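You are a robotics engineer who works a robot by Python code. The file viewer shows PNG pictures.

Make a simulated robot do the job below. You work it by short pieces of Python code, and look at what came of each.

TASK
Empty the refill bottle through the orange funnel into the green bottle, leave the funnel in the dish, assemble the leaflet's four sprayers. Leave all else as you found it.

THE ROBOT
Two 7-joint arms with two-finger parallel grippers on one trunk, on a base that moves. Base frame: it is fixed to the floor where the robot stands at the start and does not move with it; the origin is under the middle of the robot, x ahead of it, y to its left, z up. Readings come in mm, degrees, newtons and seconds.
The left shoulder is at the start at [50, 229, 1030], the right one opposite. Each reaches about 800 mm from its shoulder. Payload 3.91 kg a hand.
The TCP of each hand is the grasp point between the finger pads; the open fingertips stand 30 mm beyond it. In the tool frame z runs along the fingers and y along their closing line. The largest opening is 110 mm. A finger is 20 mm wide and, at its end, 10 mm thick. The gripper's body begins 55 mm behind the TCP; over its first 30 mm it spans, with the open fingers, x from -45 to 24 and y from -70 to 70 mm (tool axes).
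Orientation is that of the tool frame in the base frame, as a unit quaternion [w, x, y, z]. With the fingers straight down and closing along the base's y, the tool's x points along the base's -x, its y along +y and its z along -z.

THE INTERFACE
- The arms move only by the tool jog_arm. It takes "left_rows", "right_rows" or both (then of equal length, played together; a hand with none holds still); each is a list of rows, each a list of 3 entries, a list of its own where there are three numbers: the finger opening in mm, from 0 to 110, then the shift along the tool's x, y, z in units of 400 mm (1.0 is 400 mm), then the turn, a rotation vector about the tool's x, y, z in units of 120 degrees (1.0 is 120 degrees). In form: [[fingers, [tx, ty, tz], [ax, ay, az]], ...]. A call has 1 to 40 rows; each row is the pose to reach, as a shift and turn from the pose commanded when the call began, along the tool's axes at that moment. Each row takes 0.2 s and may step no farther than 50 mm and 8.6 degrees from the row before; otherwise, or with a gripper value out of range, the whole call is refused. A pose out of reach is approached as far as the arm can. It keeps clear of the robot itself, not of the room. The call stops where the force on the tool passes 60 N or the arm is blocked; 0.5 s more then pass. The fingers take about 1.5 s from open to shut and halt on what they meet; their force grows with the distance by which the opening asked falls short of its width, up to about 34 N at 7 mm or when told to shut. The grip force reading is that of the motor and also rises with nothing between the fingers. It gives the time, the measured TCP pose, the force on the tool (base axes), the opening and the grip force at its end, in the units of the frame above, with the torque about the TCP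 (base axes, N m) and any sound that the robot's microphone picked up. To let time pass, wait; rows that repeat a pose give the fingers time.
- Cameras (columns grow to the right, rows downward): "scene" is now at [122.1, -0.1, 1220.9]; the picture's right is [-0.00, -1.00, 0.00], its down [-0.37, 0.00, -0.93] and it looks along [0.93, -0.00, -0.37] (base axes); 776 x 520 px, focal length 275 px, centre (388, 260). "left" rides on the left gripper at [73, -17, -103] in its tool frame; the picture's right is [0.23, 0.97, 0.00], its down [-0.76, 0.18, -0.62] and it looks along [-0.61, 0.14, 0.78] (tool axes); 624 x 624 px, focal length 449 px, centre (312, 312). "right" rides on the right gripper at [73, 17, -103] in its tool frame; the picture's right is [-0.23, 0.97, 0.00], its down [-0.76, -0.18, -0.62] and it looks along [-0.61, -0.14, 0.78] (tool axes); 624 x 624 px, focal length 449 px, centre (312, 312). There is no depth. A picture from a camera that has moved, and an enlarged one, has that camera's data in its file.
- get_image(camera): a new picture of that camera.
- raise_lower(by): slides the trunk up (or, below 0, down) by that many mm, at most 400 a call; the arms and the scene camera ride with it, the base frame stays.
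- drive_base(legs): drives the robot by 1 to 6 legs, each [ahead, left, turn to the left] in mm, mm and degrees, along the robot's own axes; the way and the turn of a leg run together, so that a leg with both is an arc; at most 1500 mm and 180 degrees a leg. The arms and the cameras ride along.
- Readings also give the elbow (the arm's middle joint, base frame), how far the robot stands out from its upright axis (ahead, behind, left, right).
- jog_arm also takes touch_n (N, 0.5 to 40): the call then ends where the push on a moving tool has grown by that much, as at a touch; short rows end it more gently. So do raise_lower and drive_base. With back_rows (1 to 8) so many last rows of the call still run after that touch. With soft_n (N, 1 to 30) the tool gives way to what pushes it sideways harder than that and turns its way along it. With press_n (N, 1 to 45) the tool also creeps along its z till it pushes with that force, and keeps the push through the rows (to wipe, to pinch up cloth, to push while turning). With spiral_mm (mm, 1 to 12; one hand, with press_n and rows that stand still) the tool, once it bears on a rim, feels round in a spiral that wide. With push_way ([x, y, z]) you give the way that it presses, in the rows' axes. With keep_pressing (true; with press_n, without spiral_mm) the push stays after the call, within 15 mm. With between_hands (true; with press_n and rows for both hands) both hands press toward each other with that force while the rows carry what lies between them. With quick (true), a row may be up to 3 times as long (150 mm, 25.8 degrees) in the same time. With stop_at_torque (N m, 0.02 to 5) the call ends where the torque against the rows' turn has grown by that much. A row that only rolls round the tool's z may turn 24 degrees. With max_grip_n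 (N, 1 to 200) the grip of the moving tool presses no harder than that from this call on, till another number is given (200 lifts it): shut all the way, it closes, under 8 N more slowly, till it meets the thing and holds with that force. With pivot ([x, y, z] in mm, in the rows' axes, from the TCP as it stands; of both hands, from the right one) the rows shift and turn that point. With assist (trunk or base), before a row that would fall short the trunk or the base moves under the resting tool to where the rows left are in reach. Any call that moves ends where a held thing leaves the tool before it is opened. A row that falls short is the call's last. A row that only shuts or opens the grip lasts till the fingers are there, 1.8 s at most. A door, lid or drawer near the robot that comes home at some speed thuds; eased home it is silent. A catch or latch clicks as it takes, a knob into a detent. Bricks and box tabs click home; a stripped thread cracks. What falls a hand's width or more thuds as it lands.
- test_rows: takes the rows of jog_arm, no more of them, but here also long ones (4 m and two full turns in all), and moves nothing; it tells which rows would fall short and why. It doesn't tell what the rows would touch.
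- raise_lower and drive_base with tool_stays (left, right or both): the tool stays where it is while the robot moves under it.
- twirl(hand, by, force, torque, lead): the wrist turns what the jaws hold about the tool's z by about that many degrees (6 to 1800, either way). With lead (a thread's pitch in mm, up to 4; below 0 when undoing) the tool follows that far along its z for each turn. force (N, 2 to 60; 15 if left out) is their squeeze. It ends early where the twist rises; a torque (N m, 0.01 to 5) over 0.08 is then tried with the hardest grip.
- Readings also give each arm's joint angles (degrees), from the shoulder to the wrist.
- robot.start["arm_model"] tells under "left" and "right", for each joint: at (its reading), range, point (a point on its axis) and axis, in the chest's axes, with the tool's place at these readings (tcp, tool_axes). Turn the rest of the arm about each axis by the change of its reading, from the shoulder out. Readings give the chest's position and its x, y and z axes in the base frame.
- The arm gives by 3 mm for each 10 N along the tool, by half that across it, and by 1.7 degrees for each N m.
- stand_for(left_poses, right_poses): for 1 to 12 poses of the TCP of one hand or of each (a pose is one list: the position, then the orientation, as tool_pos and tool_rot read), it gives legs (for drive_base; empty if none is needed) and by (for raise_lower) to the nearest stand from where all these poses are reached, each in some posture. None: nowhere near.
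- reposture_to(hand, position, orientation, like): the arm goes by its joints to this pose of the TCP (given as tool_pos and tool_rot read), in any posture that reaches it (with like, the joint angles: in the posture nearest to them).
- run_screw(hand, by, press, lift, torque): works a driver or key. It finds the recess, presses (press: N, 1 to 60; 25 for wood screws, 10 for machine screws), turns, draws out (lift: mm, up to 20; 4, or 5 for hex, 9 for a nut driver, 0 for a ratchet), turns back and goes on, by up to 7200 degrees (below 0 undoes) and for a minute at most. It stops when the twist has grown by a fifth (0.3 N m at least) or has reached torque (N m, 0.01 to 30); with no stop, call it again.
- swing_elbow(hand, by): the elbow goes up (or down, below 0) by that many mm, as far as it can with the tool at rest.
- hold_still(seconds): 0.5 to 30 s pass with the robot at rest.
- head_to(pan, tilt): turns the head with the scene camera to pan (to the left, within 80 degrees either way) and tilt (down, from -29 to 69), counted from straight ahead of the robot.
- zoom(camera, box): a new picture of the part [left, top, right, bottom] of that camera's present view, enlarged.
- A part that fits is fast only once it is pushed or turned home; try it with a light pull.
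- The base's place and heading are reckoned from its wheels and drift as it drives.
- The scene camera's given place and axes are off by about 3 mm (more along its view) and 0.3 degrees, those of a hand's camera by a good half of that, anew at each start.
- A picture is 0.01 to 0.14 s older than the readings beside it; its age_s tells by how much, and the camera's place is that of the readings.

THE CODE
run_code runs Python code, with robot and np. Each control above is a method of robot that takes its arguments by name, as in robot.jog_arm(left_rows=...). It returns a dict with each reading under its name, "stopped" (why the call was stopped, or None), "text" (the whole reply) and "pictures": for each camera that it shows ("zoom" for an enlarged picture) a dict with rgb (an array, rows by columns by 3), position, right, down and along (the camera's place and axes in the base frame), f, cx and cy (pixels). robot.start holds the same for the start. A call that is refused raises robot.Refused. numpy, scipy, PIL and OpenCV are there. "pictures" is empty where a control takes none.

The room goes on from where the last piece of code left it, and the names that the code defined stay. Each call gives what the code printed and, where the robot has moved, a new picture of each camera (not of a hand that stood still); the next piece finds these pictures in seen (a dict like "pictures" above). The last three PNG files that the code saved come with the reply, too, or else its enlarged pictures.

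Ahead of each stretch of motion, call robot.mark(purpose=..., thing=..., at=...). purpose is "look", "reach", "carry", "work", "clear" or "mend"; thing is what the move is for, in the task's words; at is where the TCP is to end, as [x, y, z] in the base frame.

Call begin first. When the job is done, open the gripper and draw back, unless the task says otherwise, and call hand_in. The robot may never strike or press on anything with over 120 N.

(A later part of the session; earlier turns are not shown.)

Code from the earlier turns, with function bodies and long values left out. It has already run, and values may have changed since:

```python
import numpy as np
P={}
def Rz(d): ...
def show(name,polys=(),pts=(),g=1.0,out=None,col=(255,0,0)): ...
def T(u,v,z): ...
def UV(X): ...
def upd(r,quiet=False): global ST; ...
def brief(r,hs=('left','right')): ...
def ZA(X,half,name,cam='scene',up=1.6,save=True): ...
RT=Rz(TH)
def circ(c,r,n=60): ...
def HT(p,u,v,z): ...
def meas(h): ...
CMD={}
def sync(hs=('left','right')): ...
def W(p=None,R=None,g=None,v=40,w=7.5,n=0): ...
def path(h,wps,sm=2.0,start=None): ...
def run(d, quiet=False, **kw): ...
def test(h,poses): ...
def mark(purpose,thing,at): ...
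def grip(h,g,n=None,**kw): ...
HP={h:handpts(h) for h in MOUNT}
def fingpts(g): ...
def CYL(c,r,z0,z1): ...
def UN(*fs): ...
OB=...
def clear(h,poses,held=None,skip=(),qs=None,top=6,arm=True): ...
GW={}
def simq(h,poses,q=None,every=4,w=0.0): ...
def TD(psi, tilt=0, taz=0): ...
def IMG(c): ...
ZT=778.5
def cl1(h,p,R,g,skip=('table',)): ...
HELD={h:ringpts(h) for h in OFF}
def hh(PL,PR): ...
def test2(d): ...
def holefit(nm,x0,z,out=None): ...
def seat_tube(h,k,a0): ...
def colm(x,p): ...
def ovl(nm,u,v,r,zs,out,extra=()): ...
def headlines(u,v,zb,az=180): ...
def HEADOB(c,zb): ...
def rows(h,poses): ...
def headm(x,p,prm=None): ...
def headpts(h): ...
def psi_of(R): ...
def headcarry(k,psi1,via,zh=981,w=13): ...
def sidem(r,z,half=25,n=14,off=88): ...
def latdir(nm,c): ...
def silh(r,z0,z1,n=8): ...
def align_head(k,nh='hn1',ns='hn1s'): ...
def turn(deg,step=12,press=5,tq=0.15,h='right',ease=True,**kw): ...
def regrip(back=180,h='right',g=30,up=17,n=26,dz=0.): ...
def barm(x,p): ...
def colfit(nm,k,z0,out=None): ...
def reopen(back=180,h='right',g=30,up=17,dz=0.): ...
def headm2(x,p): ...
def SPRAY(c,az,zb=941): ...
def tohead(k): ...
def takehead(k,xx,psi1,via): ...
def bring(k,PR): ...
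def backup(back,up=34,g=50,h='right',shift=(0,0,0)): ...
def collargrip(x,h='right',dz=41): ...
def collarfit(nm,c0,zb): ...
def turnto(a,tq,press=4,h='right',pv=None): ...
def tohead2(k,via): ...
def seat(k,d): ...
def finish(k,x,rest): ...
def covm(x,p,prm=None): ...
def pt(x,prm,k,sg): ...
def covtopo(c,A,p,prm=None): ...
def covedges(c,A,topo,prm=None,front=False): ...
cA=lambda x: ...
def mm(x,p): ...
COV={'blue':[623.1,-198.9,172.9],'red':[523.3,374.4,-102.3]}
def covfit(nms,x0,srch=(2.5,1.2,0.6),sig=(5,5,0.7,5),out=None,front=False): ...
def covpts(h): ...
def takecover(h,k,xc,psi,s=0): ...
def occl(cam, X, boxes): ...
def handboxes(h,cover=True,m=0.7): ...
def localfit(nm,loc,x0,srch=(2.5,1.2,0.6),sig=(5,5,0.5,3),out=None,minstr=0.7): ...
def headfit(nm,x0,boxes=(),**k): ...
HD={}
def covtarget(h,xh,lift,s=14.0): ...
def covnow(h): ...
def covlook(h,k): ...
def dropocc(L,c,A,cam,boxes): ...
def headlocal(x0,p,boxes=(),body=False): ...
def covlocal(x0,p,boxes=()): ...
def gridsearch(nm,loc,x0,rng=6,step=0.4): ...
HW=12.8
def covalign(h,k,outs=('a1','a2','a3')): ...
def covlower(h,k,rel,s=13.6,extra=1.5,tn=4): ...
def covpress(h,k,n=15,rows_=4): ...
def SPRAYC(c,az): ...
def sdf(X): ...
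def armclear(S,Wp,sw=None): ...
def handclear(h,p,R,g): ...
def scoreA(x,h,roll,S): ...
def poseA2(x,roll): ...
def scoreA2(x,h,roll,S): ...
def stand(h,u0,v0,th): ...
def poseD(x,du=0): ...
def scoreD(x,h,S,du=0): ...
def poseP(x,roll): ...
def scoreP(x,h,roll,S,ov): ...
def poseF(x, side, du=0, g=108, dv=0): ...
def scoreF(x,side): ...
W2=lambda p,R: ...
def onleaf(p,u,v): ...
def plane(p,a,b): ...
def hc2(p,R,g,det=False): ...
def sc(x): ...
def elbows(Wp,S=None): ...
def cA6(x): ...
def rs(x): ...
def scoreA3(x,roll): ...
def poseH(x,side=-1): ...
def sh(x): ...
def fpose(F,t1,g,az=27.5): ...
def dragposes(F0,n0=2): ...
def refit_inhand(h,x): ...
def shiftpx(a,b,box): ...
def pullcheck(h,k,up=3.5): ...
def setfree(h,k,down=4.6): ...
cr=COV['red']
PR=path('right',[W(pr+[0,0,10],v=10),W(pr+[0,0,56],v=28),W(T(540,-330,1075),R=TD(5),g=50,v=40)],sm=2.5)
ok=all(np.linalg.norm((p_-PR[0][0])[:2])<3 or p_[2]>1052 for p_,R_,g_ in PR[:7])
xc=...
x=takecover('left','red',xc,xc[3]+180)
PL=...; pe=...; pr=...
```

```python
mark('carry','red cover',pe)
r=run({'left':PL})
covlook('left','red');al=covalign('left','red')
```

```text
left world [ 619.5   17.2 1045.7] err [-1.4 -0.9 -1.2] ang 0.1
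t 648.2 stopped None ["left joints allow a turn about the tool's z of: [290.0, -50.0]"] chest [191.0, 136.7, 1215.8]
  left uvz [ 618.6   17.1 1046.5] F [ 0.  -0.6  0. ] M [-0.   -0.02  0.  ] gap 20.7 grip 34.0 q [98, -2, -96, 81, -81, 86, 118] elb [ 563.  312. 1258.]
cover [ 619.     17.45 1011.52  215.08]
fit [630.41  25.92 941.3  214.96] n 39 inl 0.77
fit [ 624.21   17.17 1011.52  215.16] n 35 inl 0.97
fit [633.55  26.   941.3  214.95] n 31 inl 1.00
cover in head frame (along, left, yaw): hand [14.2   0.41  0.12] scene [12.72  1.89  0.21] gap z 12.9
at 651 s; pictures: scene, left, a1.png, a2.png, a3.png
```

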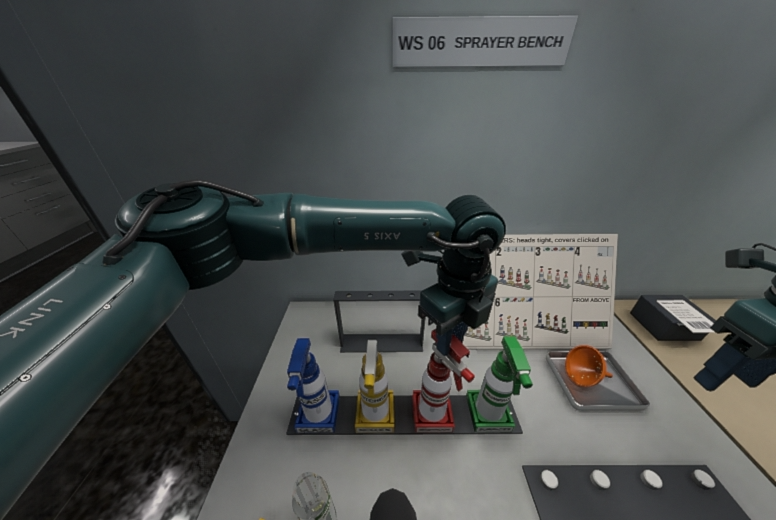

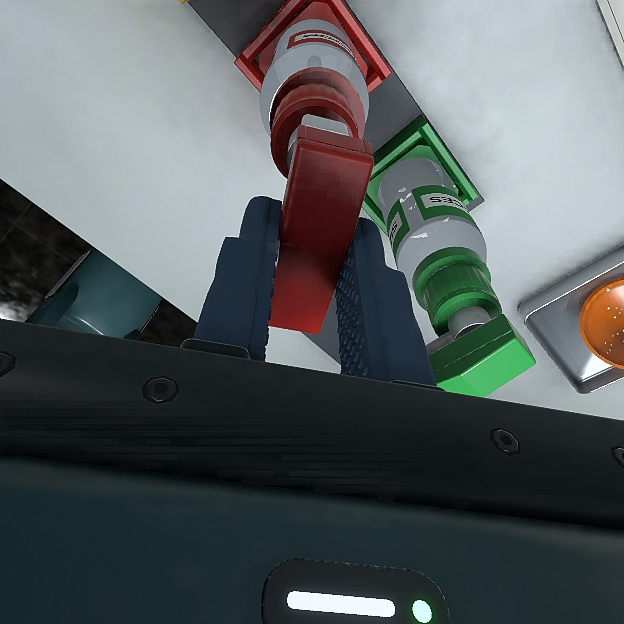

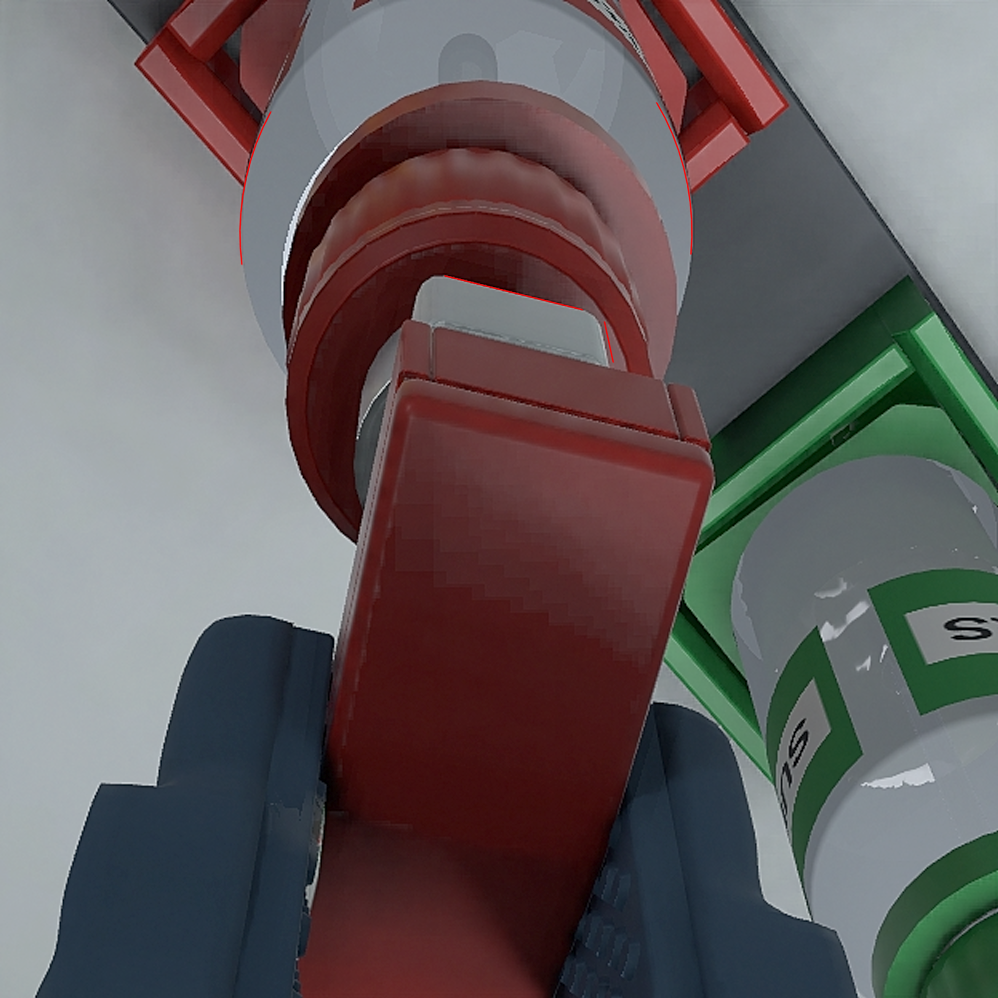

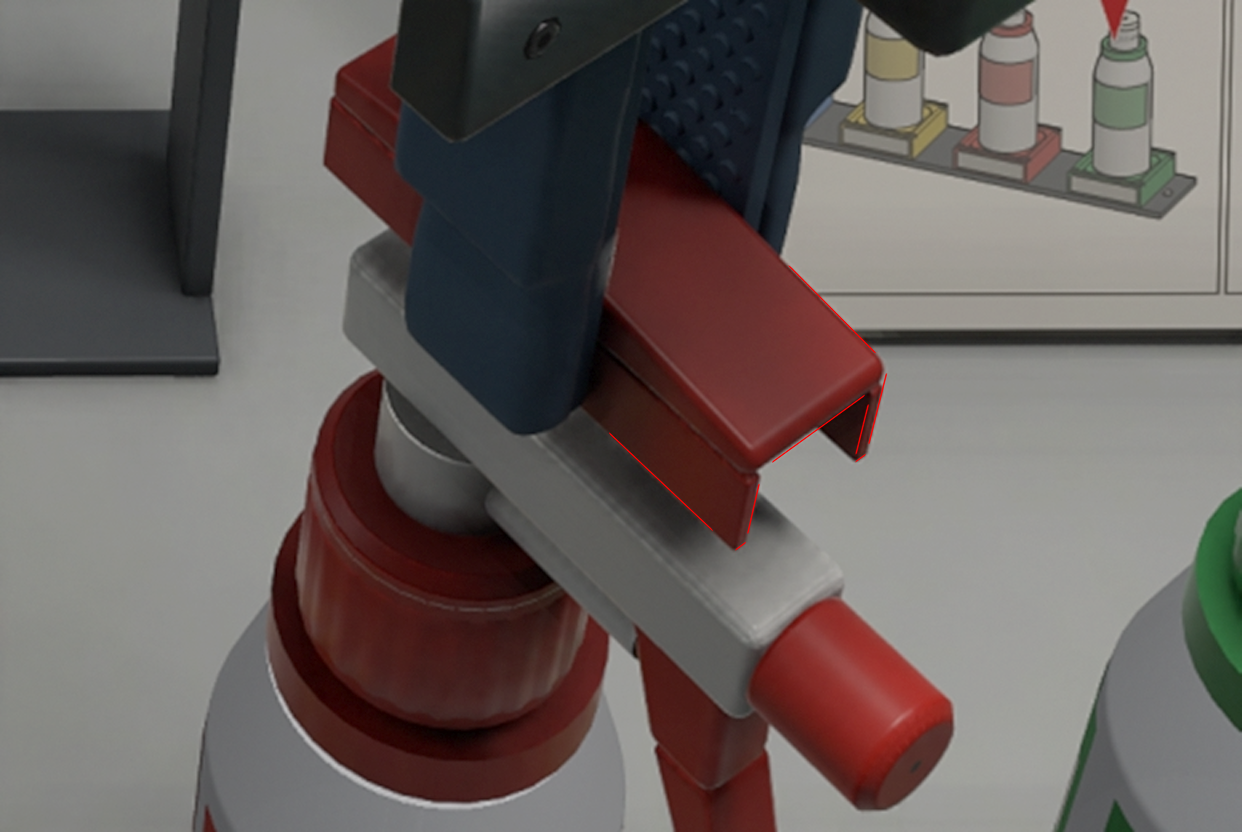

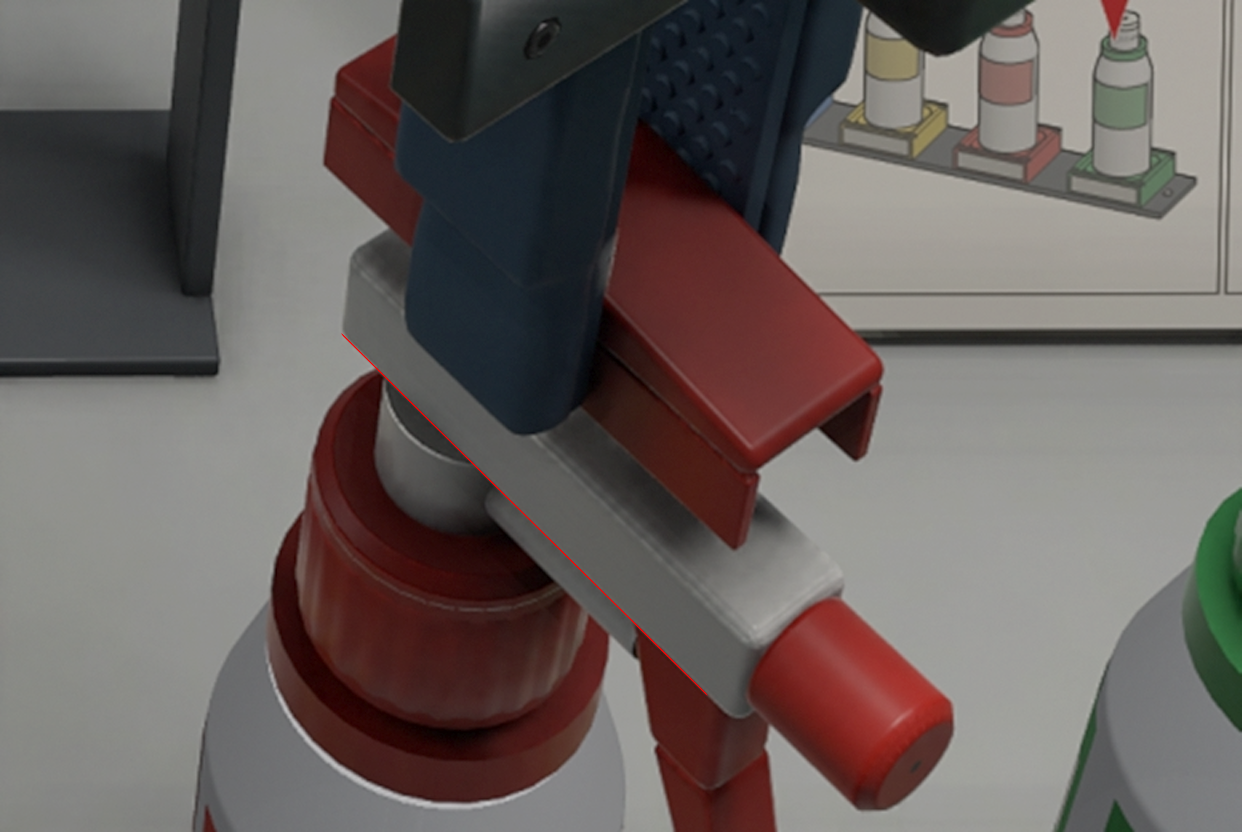

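```python
r=covlower('left','red',[13.85,0.7,0.2],s=13.5,extra=2.5)
if 'heard: snap' in r['text']: pullcheck('left','red',3.5)
```

```text
left world [ 617.7   18.2 1022.1] err [-1.7  0.1  4.5] ang 0.2
t 656.0 stopped stopped in row 11 (left hand): the force on the tool changed by as much as was asked; the commanded pose now lies on the row's line, as far along as the tool got ["left joints allow a turn about the tool's z of: [290.0, -50.0]", 'heard: snap', "stopped in row 11 (left hand): the force on the tool changed by as much as was asked; the commanded pose now lies on the row's line, as far along as the tool got"] chest [190.9, 136.7, 1215.7]
  left uvz [ 616.5   18.4 1023.1] F [ 0.6 -0.8  0.5] M [-0.01 -0.02 -0.01] gap 20.7 grip 34.2 q [96, -2, -97, 82, -83, 83, 119] elb [ 563.  312. 1244.]
cover [617.25  18.3  987.81 215.08] above seat 2.0
cover [617.25  18.35 987.81 215.08]
t 659.1 stopped None ["left joints allow a turn about the tool's z of: [290.0, -50.0]"] chest [191.1, 136.7, 1215.8]
  left uvz [ 617.9   17.4 1025.2] F [ 0.8 -0.6 -1.3] M [-0.08 -0.02 -0.02] gap 20.7 grip 34.1 q [96, -2, -97, 82, -83, 83, 119] elb [ 564.  312. 1245.]
hand rose 2.6 label moved px (0, np.int64(-14), 0.99) expected [  2. -10.]
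at 660 s; pictures: scene, left, pl_h.png, pl_s.png, pull1.png
```

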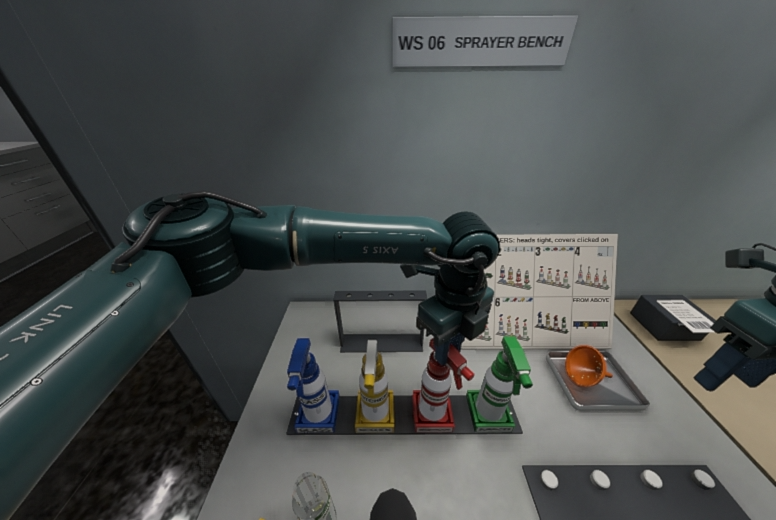

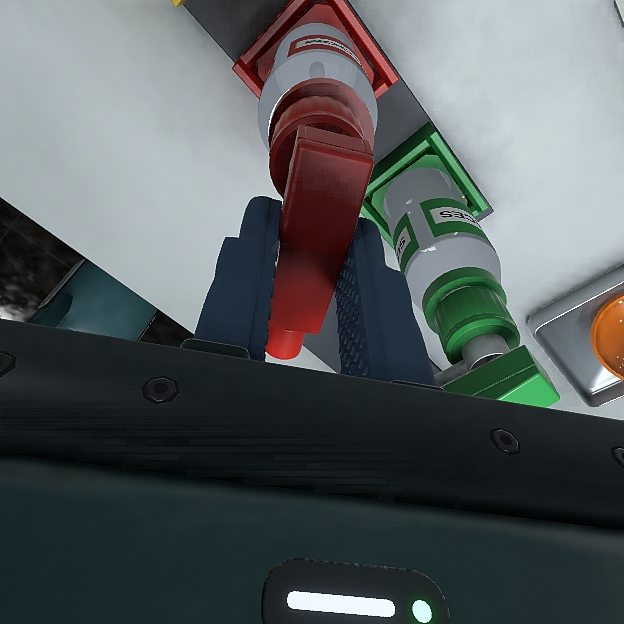

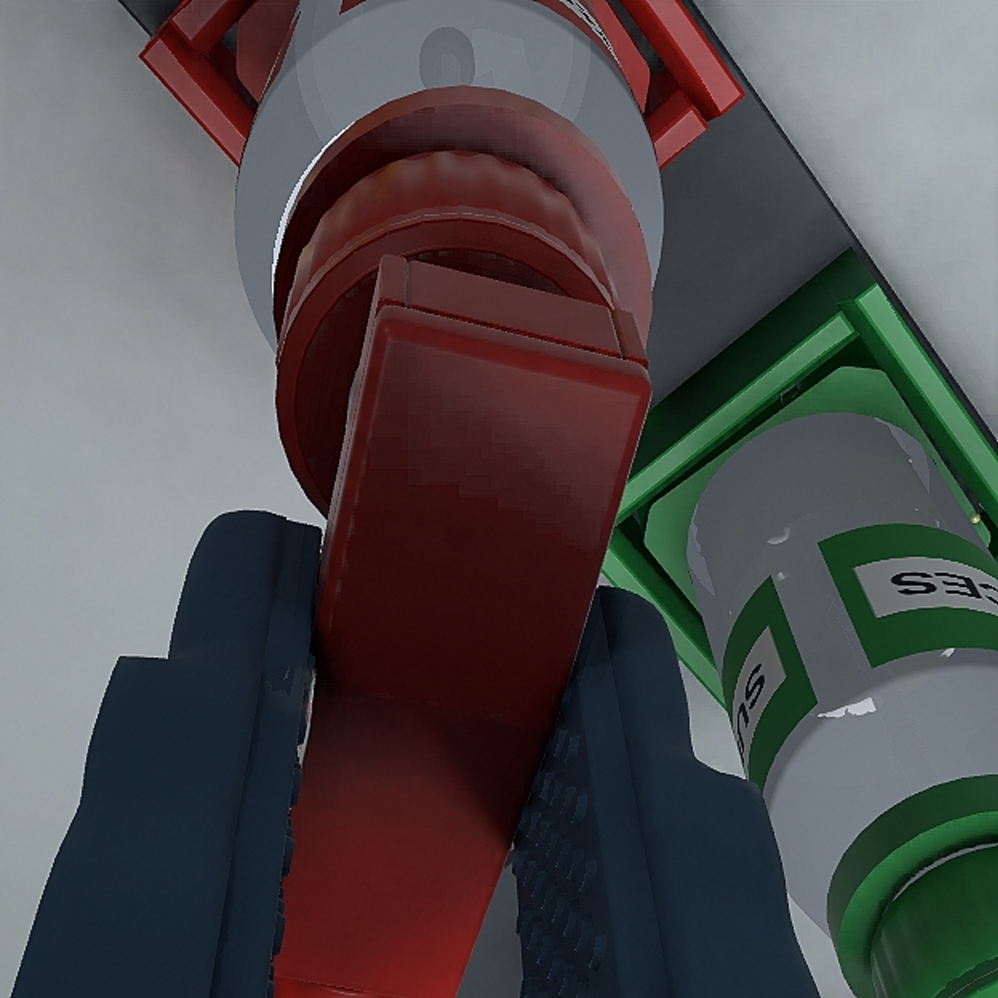

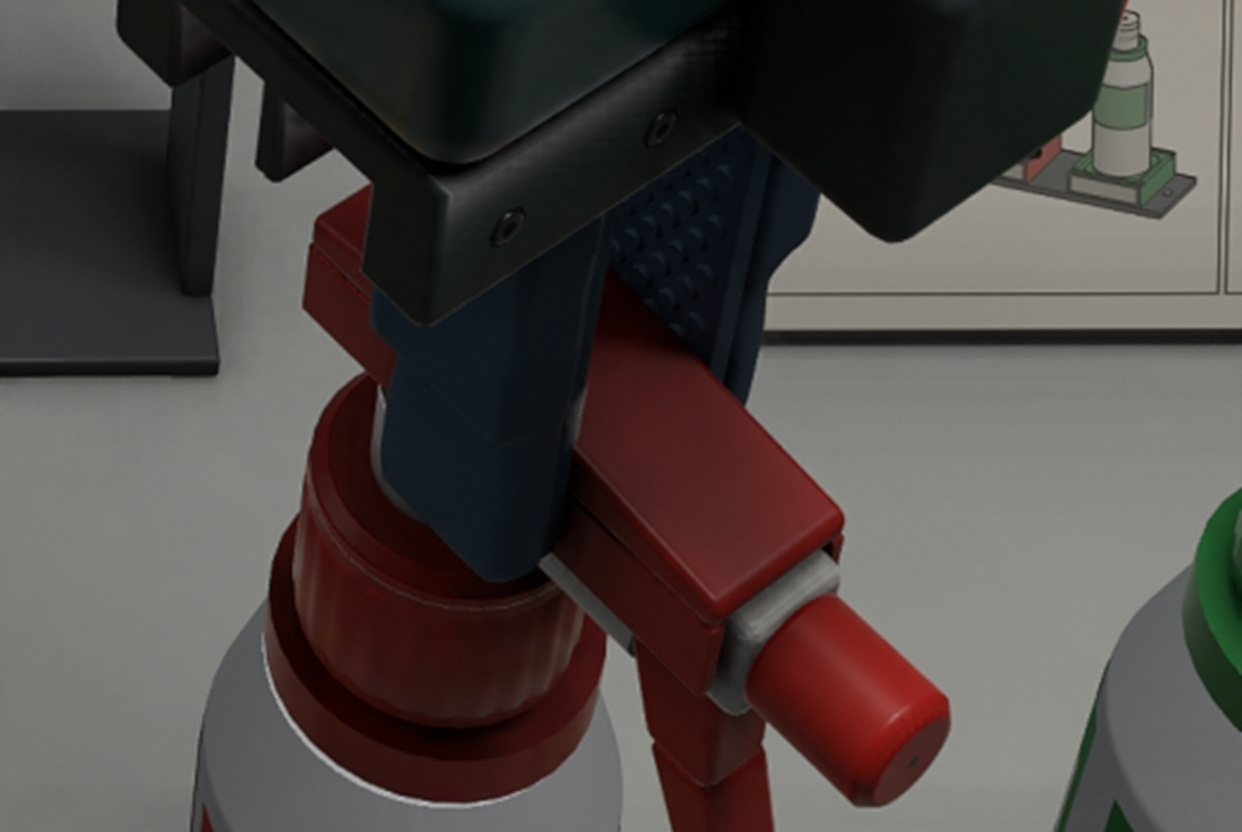

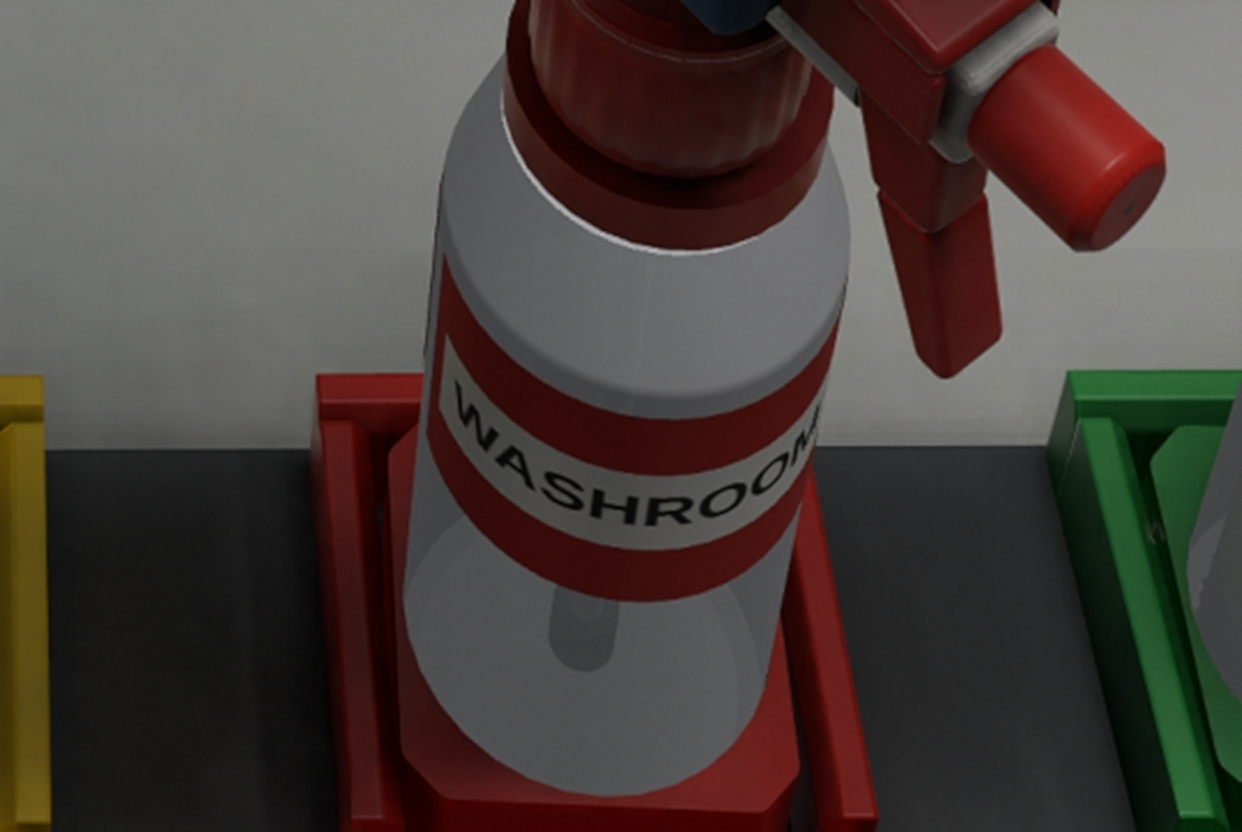

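```python
setfree('left','red',3.8);sync(('left',))
a=HT('b_l',168,92,ZT);b=HT('b_l',268,113,ZT);print(a,b)
x0=np.array([432,326,ZT,-17.]);x0=gridsearch('yc_r2',covlocal(x0,P['yc_r2']),x0,6);cy=localfit('yc_r2',covlocal(x0,P['yc_r2']),x0,srch=(2,1,0.6),sig=(5,5,0.01,5),out='t1')
pl,Rl=CMD['left'];OB.pop('ycov',None)
PL=path('left',[W(pl+[0,0,10],v=10),W(pl+[0,0,58],v=28),W(T(470,300,1070),R=TD(-10),v=44),W(T(cy[0]-2,cy[1]+8,980),R=TD(cy[3]),v=38),W(T(cy[0],cy[1],852),g=38,v=30)],sm=2.5)
print(len(PL),[UV(p_).round(0) for p_,_,_ in PL[:5]]);clear('left',PL[4:]);test('left',PL+[(T(cy[0],cy[1],811),TD(cy[3]),34)]);simq('left',PL,w=0.05);print(cl1('left',T(cy[0],cy[1],811),TD(cy[3]),34))
```

```text
t 661.1 stopped None ["left joints allow a turn about the tool's z of: [290.0, -50.0]"] chest [190.9, 136.7, 1215.8]
  left uvz [ 618.2   17.5 1021.4] F [ 0.9 -1.2  0.5] M [ 0.03 -0.02 -0.02] gap 20.7 grip 34.0 q [96, -2, -97, 82, -83, 83, 119] elb [ 564.  310. 1245.]
left world [ 618.2   19.2 1021.7] err [-0.1  1.1 -0.3] ang 0.0
t 661.8 stopped None ["left joints allow a turn about the tool's z of: [290.0, -50.0]"] chest [191.0, 136.7, 1215.7]
  left uvz [ 617.4   19.3 1023. ] F [-0.2 -0.8  0.2] M [ 0.02  0.01 -0.02] gap 36.9 grip 0.1 q [96, -2, -97, 82, -83, 83, 119] elb [ 563.  313. 1243.]
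[462.94 326.15 778.5 ] [457.3  306.58 778.5 ]
fit [429.1  327.24 778.5  -16.25] n 80 inl 0.97
20 [array([ 618.,   19., 1024.]), array([ 618.,   19., 1033.]), array([ 618.,   20., 1052.]), array([ 612.,   31., 1070.]), array([ 599.,   56., 1078.])]
clear: [(-74, 'ik-err', 10), (11, 'hand-refill', 15), (36, 'fing-refill', 15), (39, 'fing-red', 0), (43, 'fing-table', 15), (47, 'fing-yellow', 3)] q end [  69.   61. -117.  140. -133.   72.   73.]
test: left hand would fall short: row 12, 13, 14, 15, 16, 17, 18, 19, 20, 21 (row 12: joint 4 at its end (1 is at the shoulder); short by 21.0 mm and 2.0 degrees; another posture of the arm reaches the last pose; with assist the robot looks for a place from which the rows are in reach)
0 [ 618.   19. 1024.] [ 97.  -2. -98.  82. -82.  83. 119.] elb [ 565.  313. 1248.] e 0 0
4 [ 599.   56. 1078.] [105.   5. -97.  93. -76.  84. 115.] elb [ 559.  353. 1293.] e 0 0
8 [ 519.  206. 1073.] [108.  35. -98. 129. -77.  83.  97.] elb [ 512.  505. 1295.] e 0 0
12 [ 447.  319. 1022.] [  98.   66. -100.  141.  -90.   86.   72.] elb [ 401.  620. 1233.] e 57 10
16 [428. 330. 903.] [  69.   67. -106.  141. -124.   79.   69.] elb [ 387.  622. 1161.] e 41 7
19 [429. 327. 852.] [  56.   63. -102.  140. -134.   77.   68.] elb [ 385.  613. 1124.] e 0 0
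[(11, 'refill'), (64, 'blue')]
at 664 s; pictures: scene, left, t1.png
```

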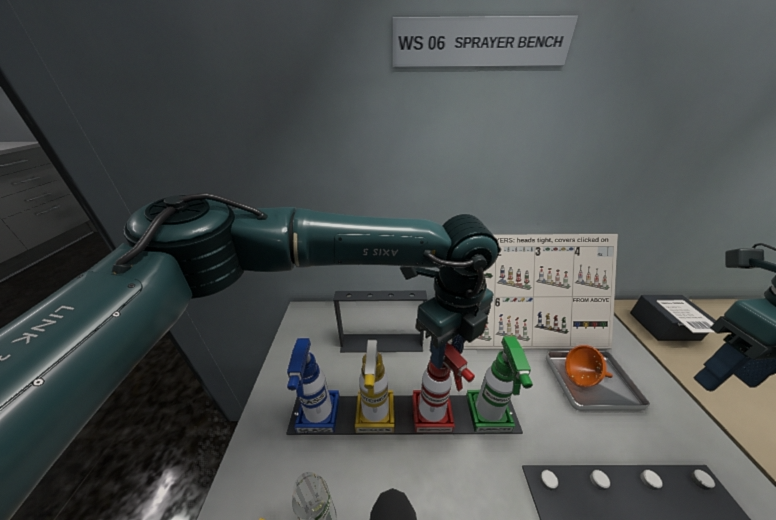

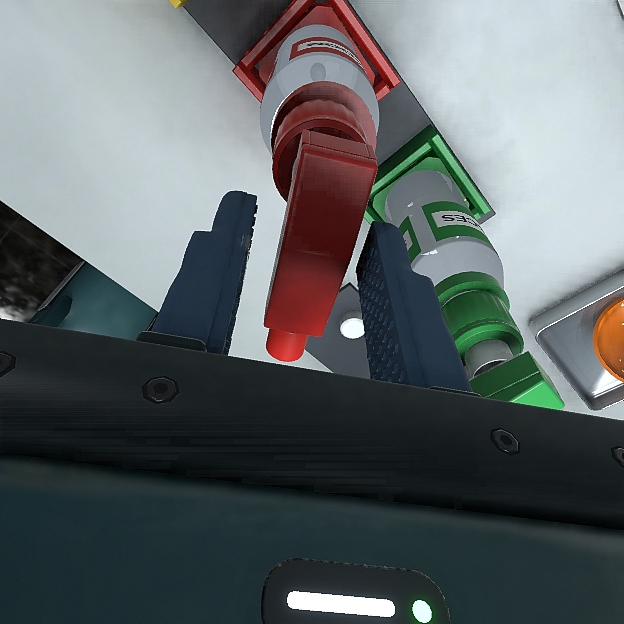

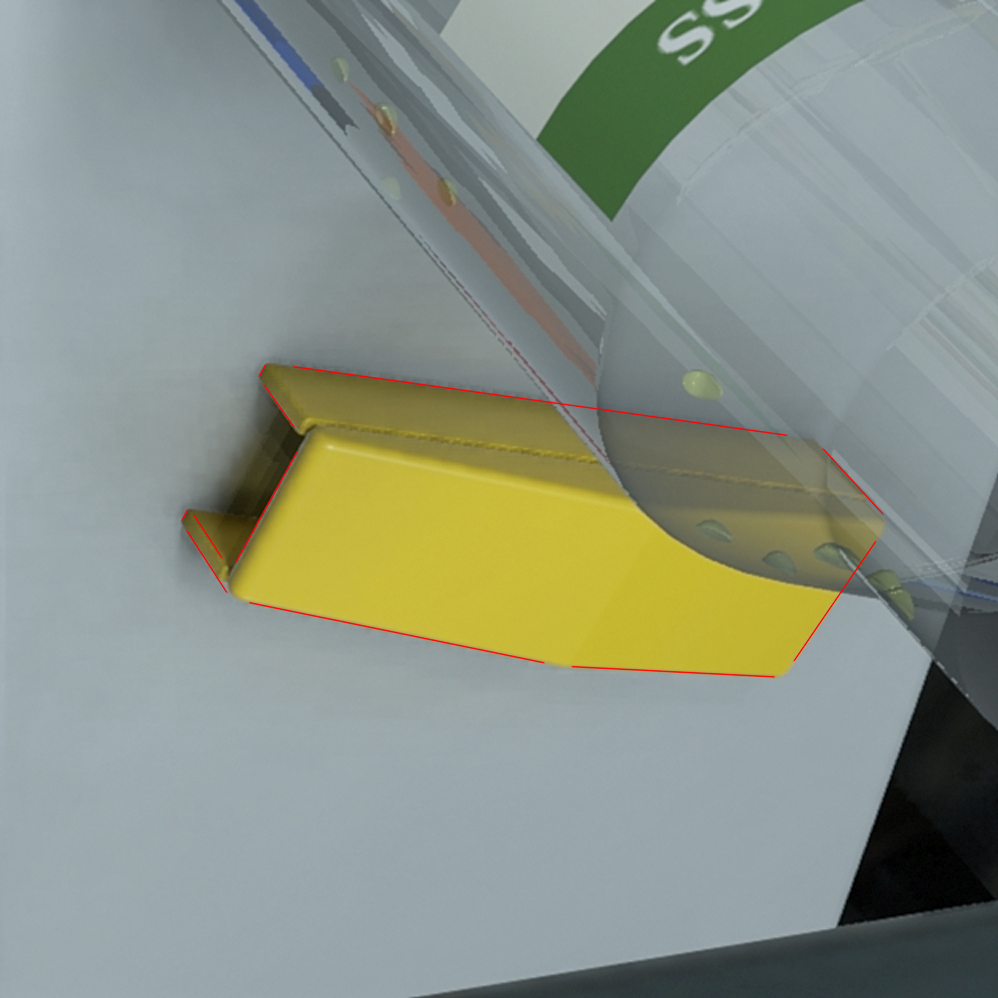

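```python
f=OB['refill']
for z in (800,860,890,905,920):
    g=np.array([[u,v,z] for u in np.arange(420,520,1.) for v in np.arange(180,280,1.)]);m=g[f(g)<0];print(z,m.min(0)[:2],m.max(0)[:2]) if len(m) else None
P['now']=IMG('scene');ZA(T(466,230,860),90,'rf_s','scene',save=False)
show('rf_s',[circ(T(466,230,z),r_) for z,r_ in ((780,27),(885,27),(927,14))],out='t1')
show('b_l',[circ(T(466,230,z),r_) for z,r_ in ((780,27),(885,27),(927,14))],g=0.6,out='t2')
for s in (0,-6):
    for dy,off in ((0,0),(-8,0),(8,0),(0,4)):
        R=TD(cy[3]+dy);p=T(*(np.r_[cy[:2],811]+Rz(cy[3])@[s,off,0]));X=np.vstack([HP['left'],fingpts(36)]);dd_=f((X@R.T+p)@RT);print(s,dy,off,round(dd_.min()),X[dd_.argmin()].round(0))
```

```text
800 [431. 195.] [501. 265.]
860 [431. 195.] [501. 265.]
890 [431. 195.] [501. 265.]
905 [431. 195.] [501. 265.]
920 [431. 195.] [501. 265.]
0 0 0 11 [  22.   59. -101.]
0 -8 0 18 [  22.   59. -101.]
0 8 0 7 [  22.   59. -101.]
0 0 4 13 [  22.   59. -101.]
-6 0 0 16 [  22.   59. -101.]
-6 -8 0 23 [  22.   59. -101.]
-6 8 0 12 [  22.   59. -101.]
-6 0 4 18 [  22.   59. -101.]
at 667 s; pictures: t1.png, t2.png
```

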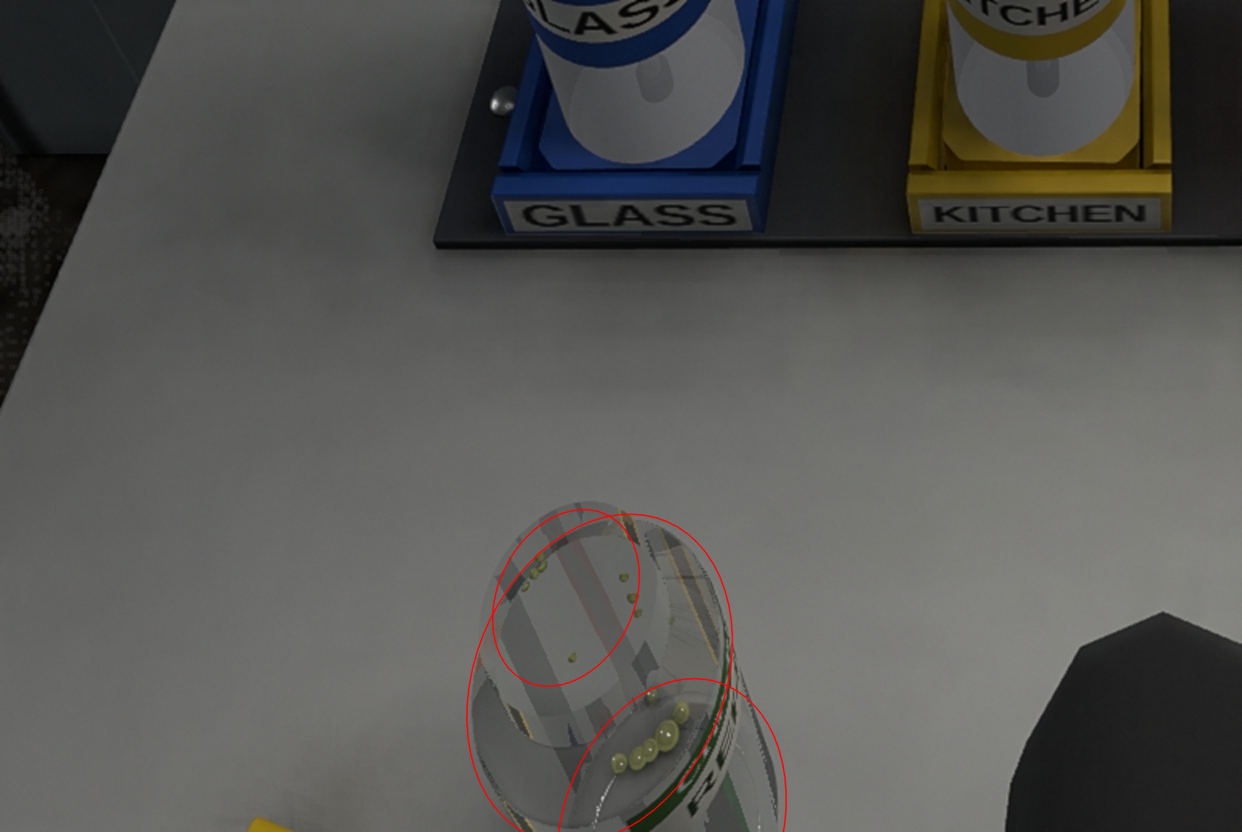

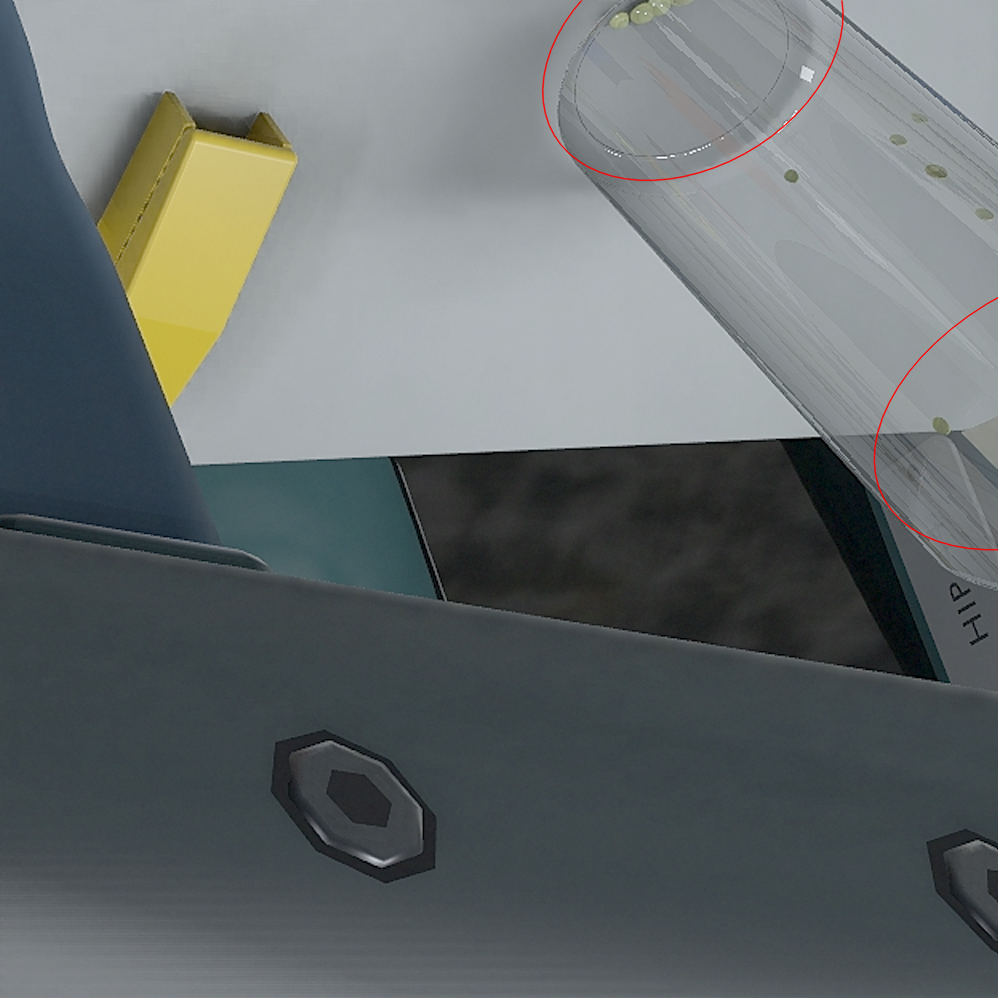

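```python
OB['refill']=UN(CYL((465,230),28.5,778,900),CYL((465,230),18,900,929))
pl,Rl=CMD['left'];hv=np.r_[cy[:2],848]+Rz(cy[3])@[-1,3,0]
PL=path('left',[W(pl+[0,0,10],v=10),W(pl+[0,0,58],v=28),W(T(535,270,1076),R=TD(0),v=44),W(T(512,385,1025),R=TD(cy[3]),v=40),W(T(485,368,915),v=36),W(T(*hv),g=38,v=24)],sm=2.5)
print(len(PL));clear('left',PL[4:]);t=test('left',PL+[(T(*(np.r_[cy[:2],811]+Rz(cy[3])@[-4,0,0])),TD(cy[3]),34)]);simq('left',PL,w=0.05)
```

```text
22
clear: [(21, 'hand-refill', 17), (39, 'fing-table', 17), (40, 'fing-red', 0), (44, 'fing-blue', 6), (46, 'fing-refill', 17), (48, 'fing-yellow', 3)] q end [  68.   62. -116.  140. -133.   72.   72.]
test: every row is in reach
0 [ 618.   19. 1024.] [ 97.  -2. -98.  82. -82.  83. 119.] elb [ 565.  313. 1248.] e 0 0
4 [ 605.   60. 1079.] [105.   6. -97.  92. -76.  84. 114.] elb [ 559.  356. 1292.] e 0 0
8 [ 551.  222. 1077.] [107.  38. -98. 124. -77.  85.  92.] elb [ 505.  518. 1290.] e 0 0
12 [ 515.  364. 1029.] [ 98.  71. -98. 138. -88.  88.  53.] elb [ 378.  631. 1230.] e 0 0
16 [480. 364. 913.] [  73.   72. -101.  139. -114.   77.   55.] elb [ 368.  633. 1178.] e 0 0
20 [432. 332. 852.] [  53.   65.  -99.  140. -133.   77.   66.] elb [ 377.  617. 1123.] e 0 0
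21 [429. 330. 848.] [  51.   64.  -97.  140. -135.   77.   66.] elb [ 375.  615. 1117.] e 0 0
at 669 s; pictures: scene
```

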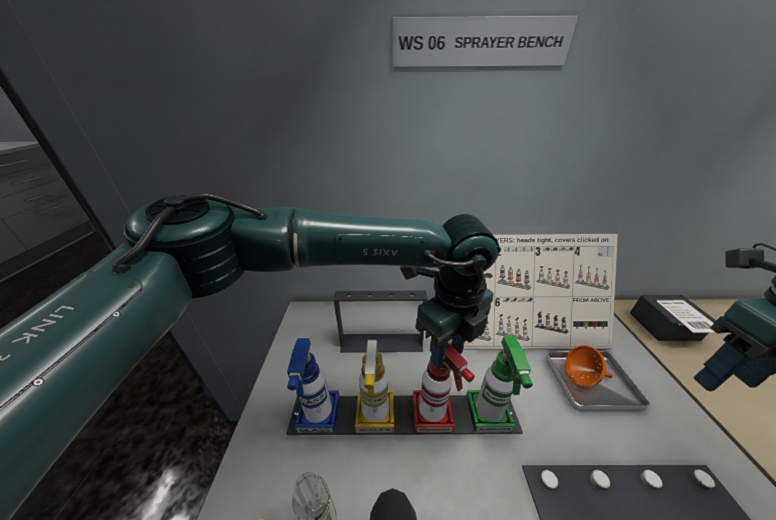

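```python
mark('reach','yellow cover',T(cy[0],cy[1],811))
r=run({'left':PL})
ZA(T(cy[0],cy[1],788),50,'cv1','left')
x0=cy.copy();loc=covlocal(x0,P['cv1'],handboxes('left',False,2));x0=gridsearch('cv1',loc,x0,5)
xc=localfit('cv1',loc,x0,srch=(1.5,0.8,0.5),sig=(5,5,0.3,5),out='t1')
```

```text
left world [429.3 329.9 847.9] err [ 0.3 -0.5 -0.1] ang 0.4
t 673.8 stopped None ["left joints allow a turn about the tool's z of: [260.0, -110.0]"] chest [191.0, 136.7, 1215.7]
  left uvz [428.2 329.  847.3] F [ 0.2 -0.1  0. ] M [ 0.01  0.02 -0.03] gap 37.6 grip 0.0 q [67, 62, -115, 140, -133, 72, 72] elb [ 402.  607. 1149.]
fit [427.24 325.32 777.71 -16.6 ] n 80 inl 0.99
at 675 s; pictures: scene, left, cv1.png, t1.png
```

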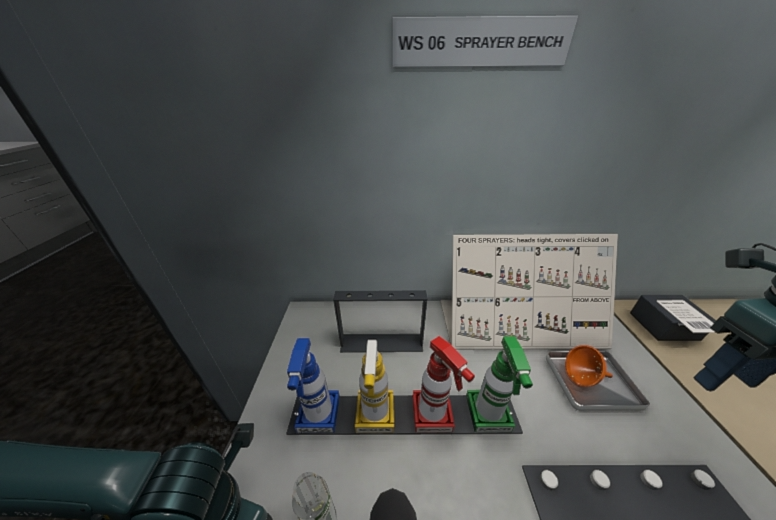

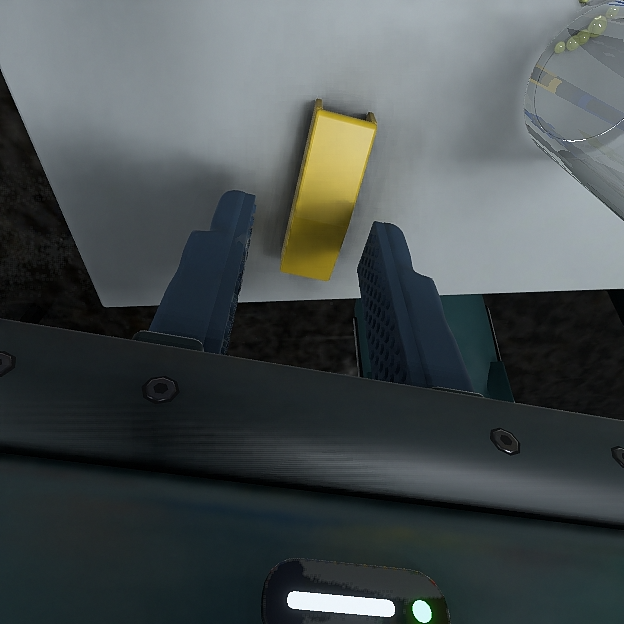

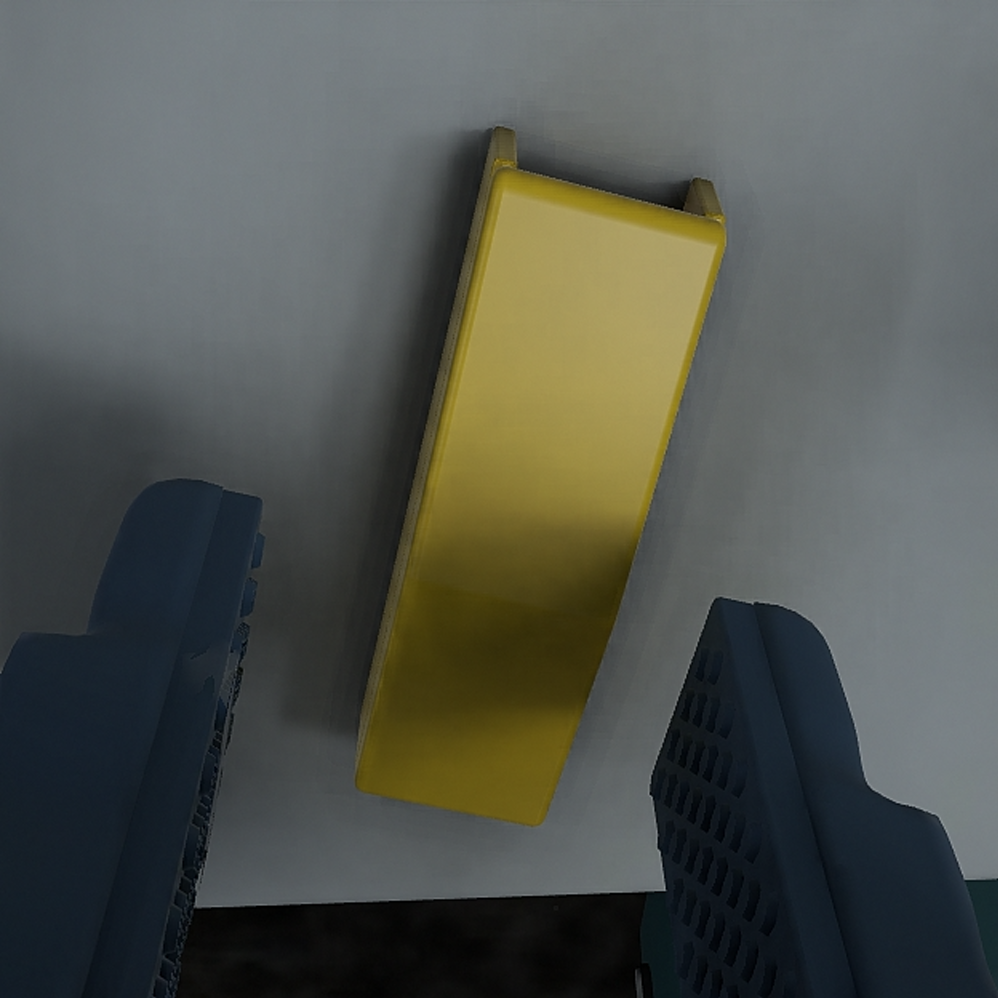

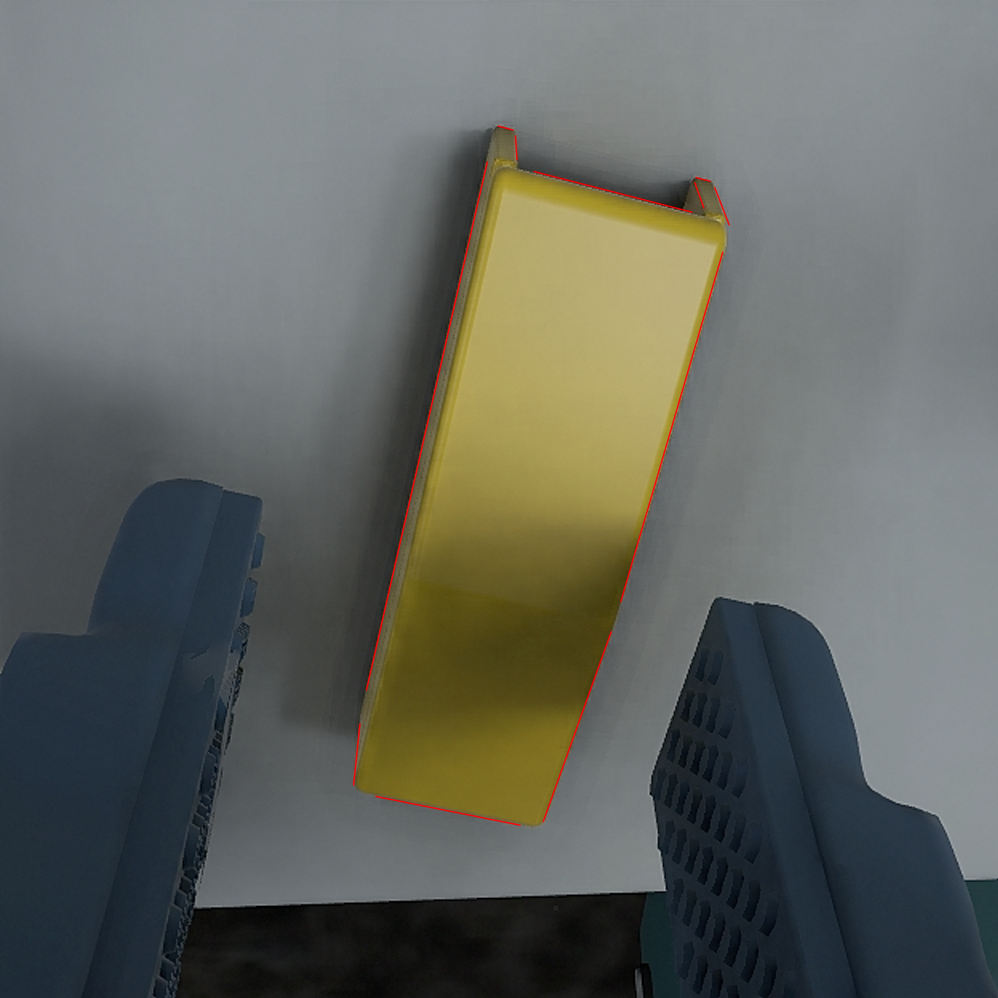

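```python
x=takecover('left','yellow',xc,xc[3],s=-2)
if x is not None:
    refit_inhand('left',x)
    ZA(cA(HD['yellow'])[0]+cA(HD['yellow'])[1]@[22,0,35],52,'hs_yellow','scene',save=False)
    HD['yellow']=headfit('hs_yellow',HD['yellow'],sig=(5,5,0.01,3))
    xh=HD['yellow']+[-1.5,0,0,0];pe,Re=covtarget('left',xh,HW+14,13.5);pl,Rl=CMD['left']
    PL=path('left',[W(pl+T(0,2,16),v=12),W(T(440,342,862),v=26),W(T(485,370,918),v=32),W(T(515,380,1025),R=TD(-50),v=40,w=12),W(T(548,280,1078),R=TD(-112),v=40,w=12),W(T(608,165,1074),R=Re,v=40,w=12),W(pe+[0,0,12],v=20),W(pe,v=12)],sm=2.5)
    print(len(PL),UV(pe),psi_of(Re));clear('left',PL[1:],held=HELD['left'],skip=('table',));test('left',PL)
```

```text
left world [426.7 325.4 810.3] err [ 1.4 -0.5 -0.7] ang 0.2
t 677.6 stopped None ["left joints allow a turn about the tool's z of: [260.0, -110.0]"] chest [191.0, 136.7, 1215.7]
  left uvz [424.5 324.4 810.1] F [-0.6  0.4  0.4] M [-0.01 -0.02  0.03] gap 33.9 grip 0.1 q [61, 59, -116, 134, -139, 69, 72] elb [ 406.  596. 1125.]
left world [426.7 325.4 810.5] err [ 1.  -0.4 -0.3] ang 0.1
t 678.3 stopped None ["left joints allow a turn about the tool's z of: [260.0, -110.0]"] chest [191.0, 136.7, 1215.7]
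  left uvz [424.5 324.4 810.3] F [-0.8  0.9 -0.4] M [0.01 0.02 0.  ] gap 20.9 grip 34.2 q [61, 59, -116, 134, -139, 69, 72] elb [ 408.  601. 1122.]
fit [428.22 324.91 778.76 -16.65] n 49 inl 0.90
in hand [ 1.62 -0.07 31.72] [  -0.06   -0.1  -179.88]
fit [427.43 325.01 777.99 -16.67] n 42 inl 0.95
raw [ 0.83  0.06 32.5 ] [  -0.07   -0.1  -179.88]
fit [634.33 145.86 941.3  179.01] n 70 inl 0.99
24 [ 620.1   145.95 1045.1 ] 179.00983471301967
clear: [(14, 'held-yellow', 22), (16, 'fing-yellow', 22), (20, 'hand-refill', 0), (35, 'held-blue', 15), (38, 'fing-blue', 13), (50, 'fing-refill', 0)] q end [  94.   21.  -91.  102.  -86.   90. -100.]
test: every row is in reach
at 682 s; pictures: scene, left, cv2.png, al1.png
```

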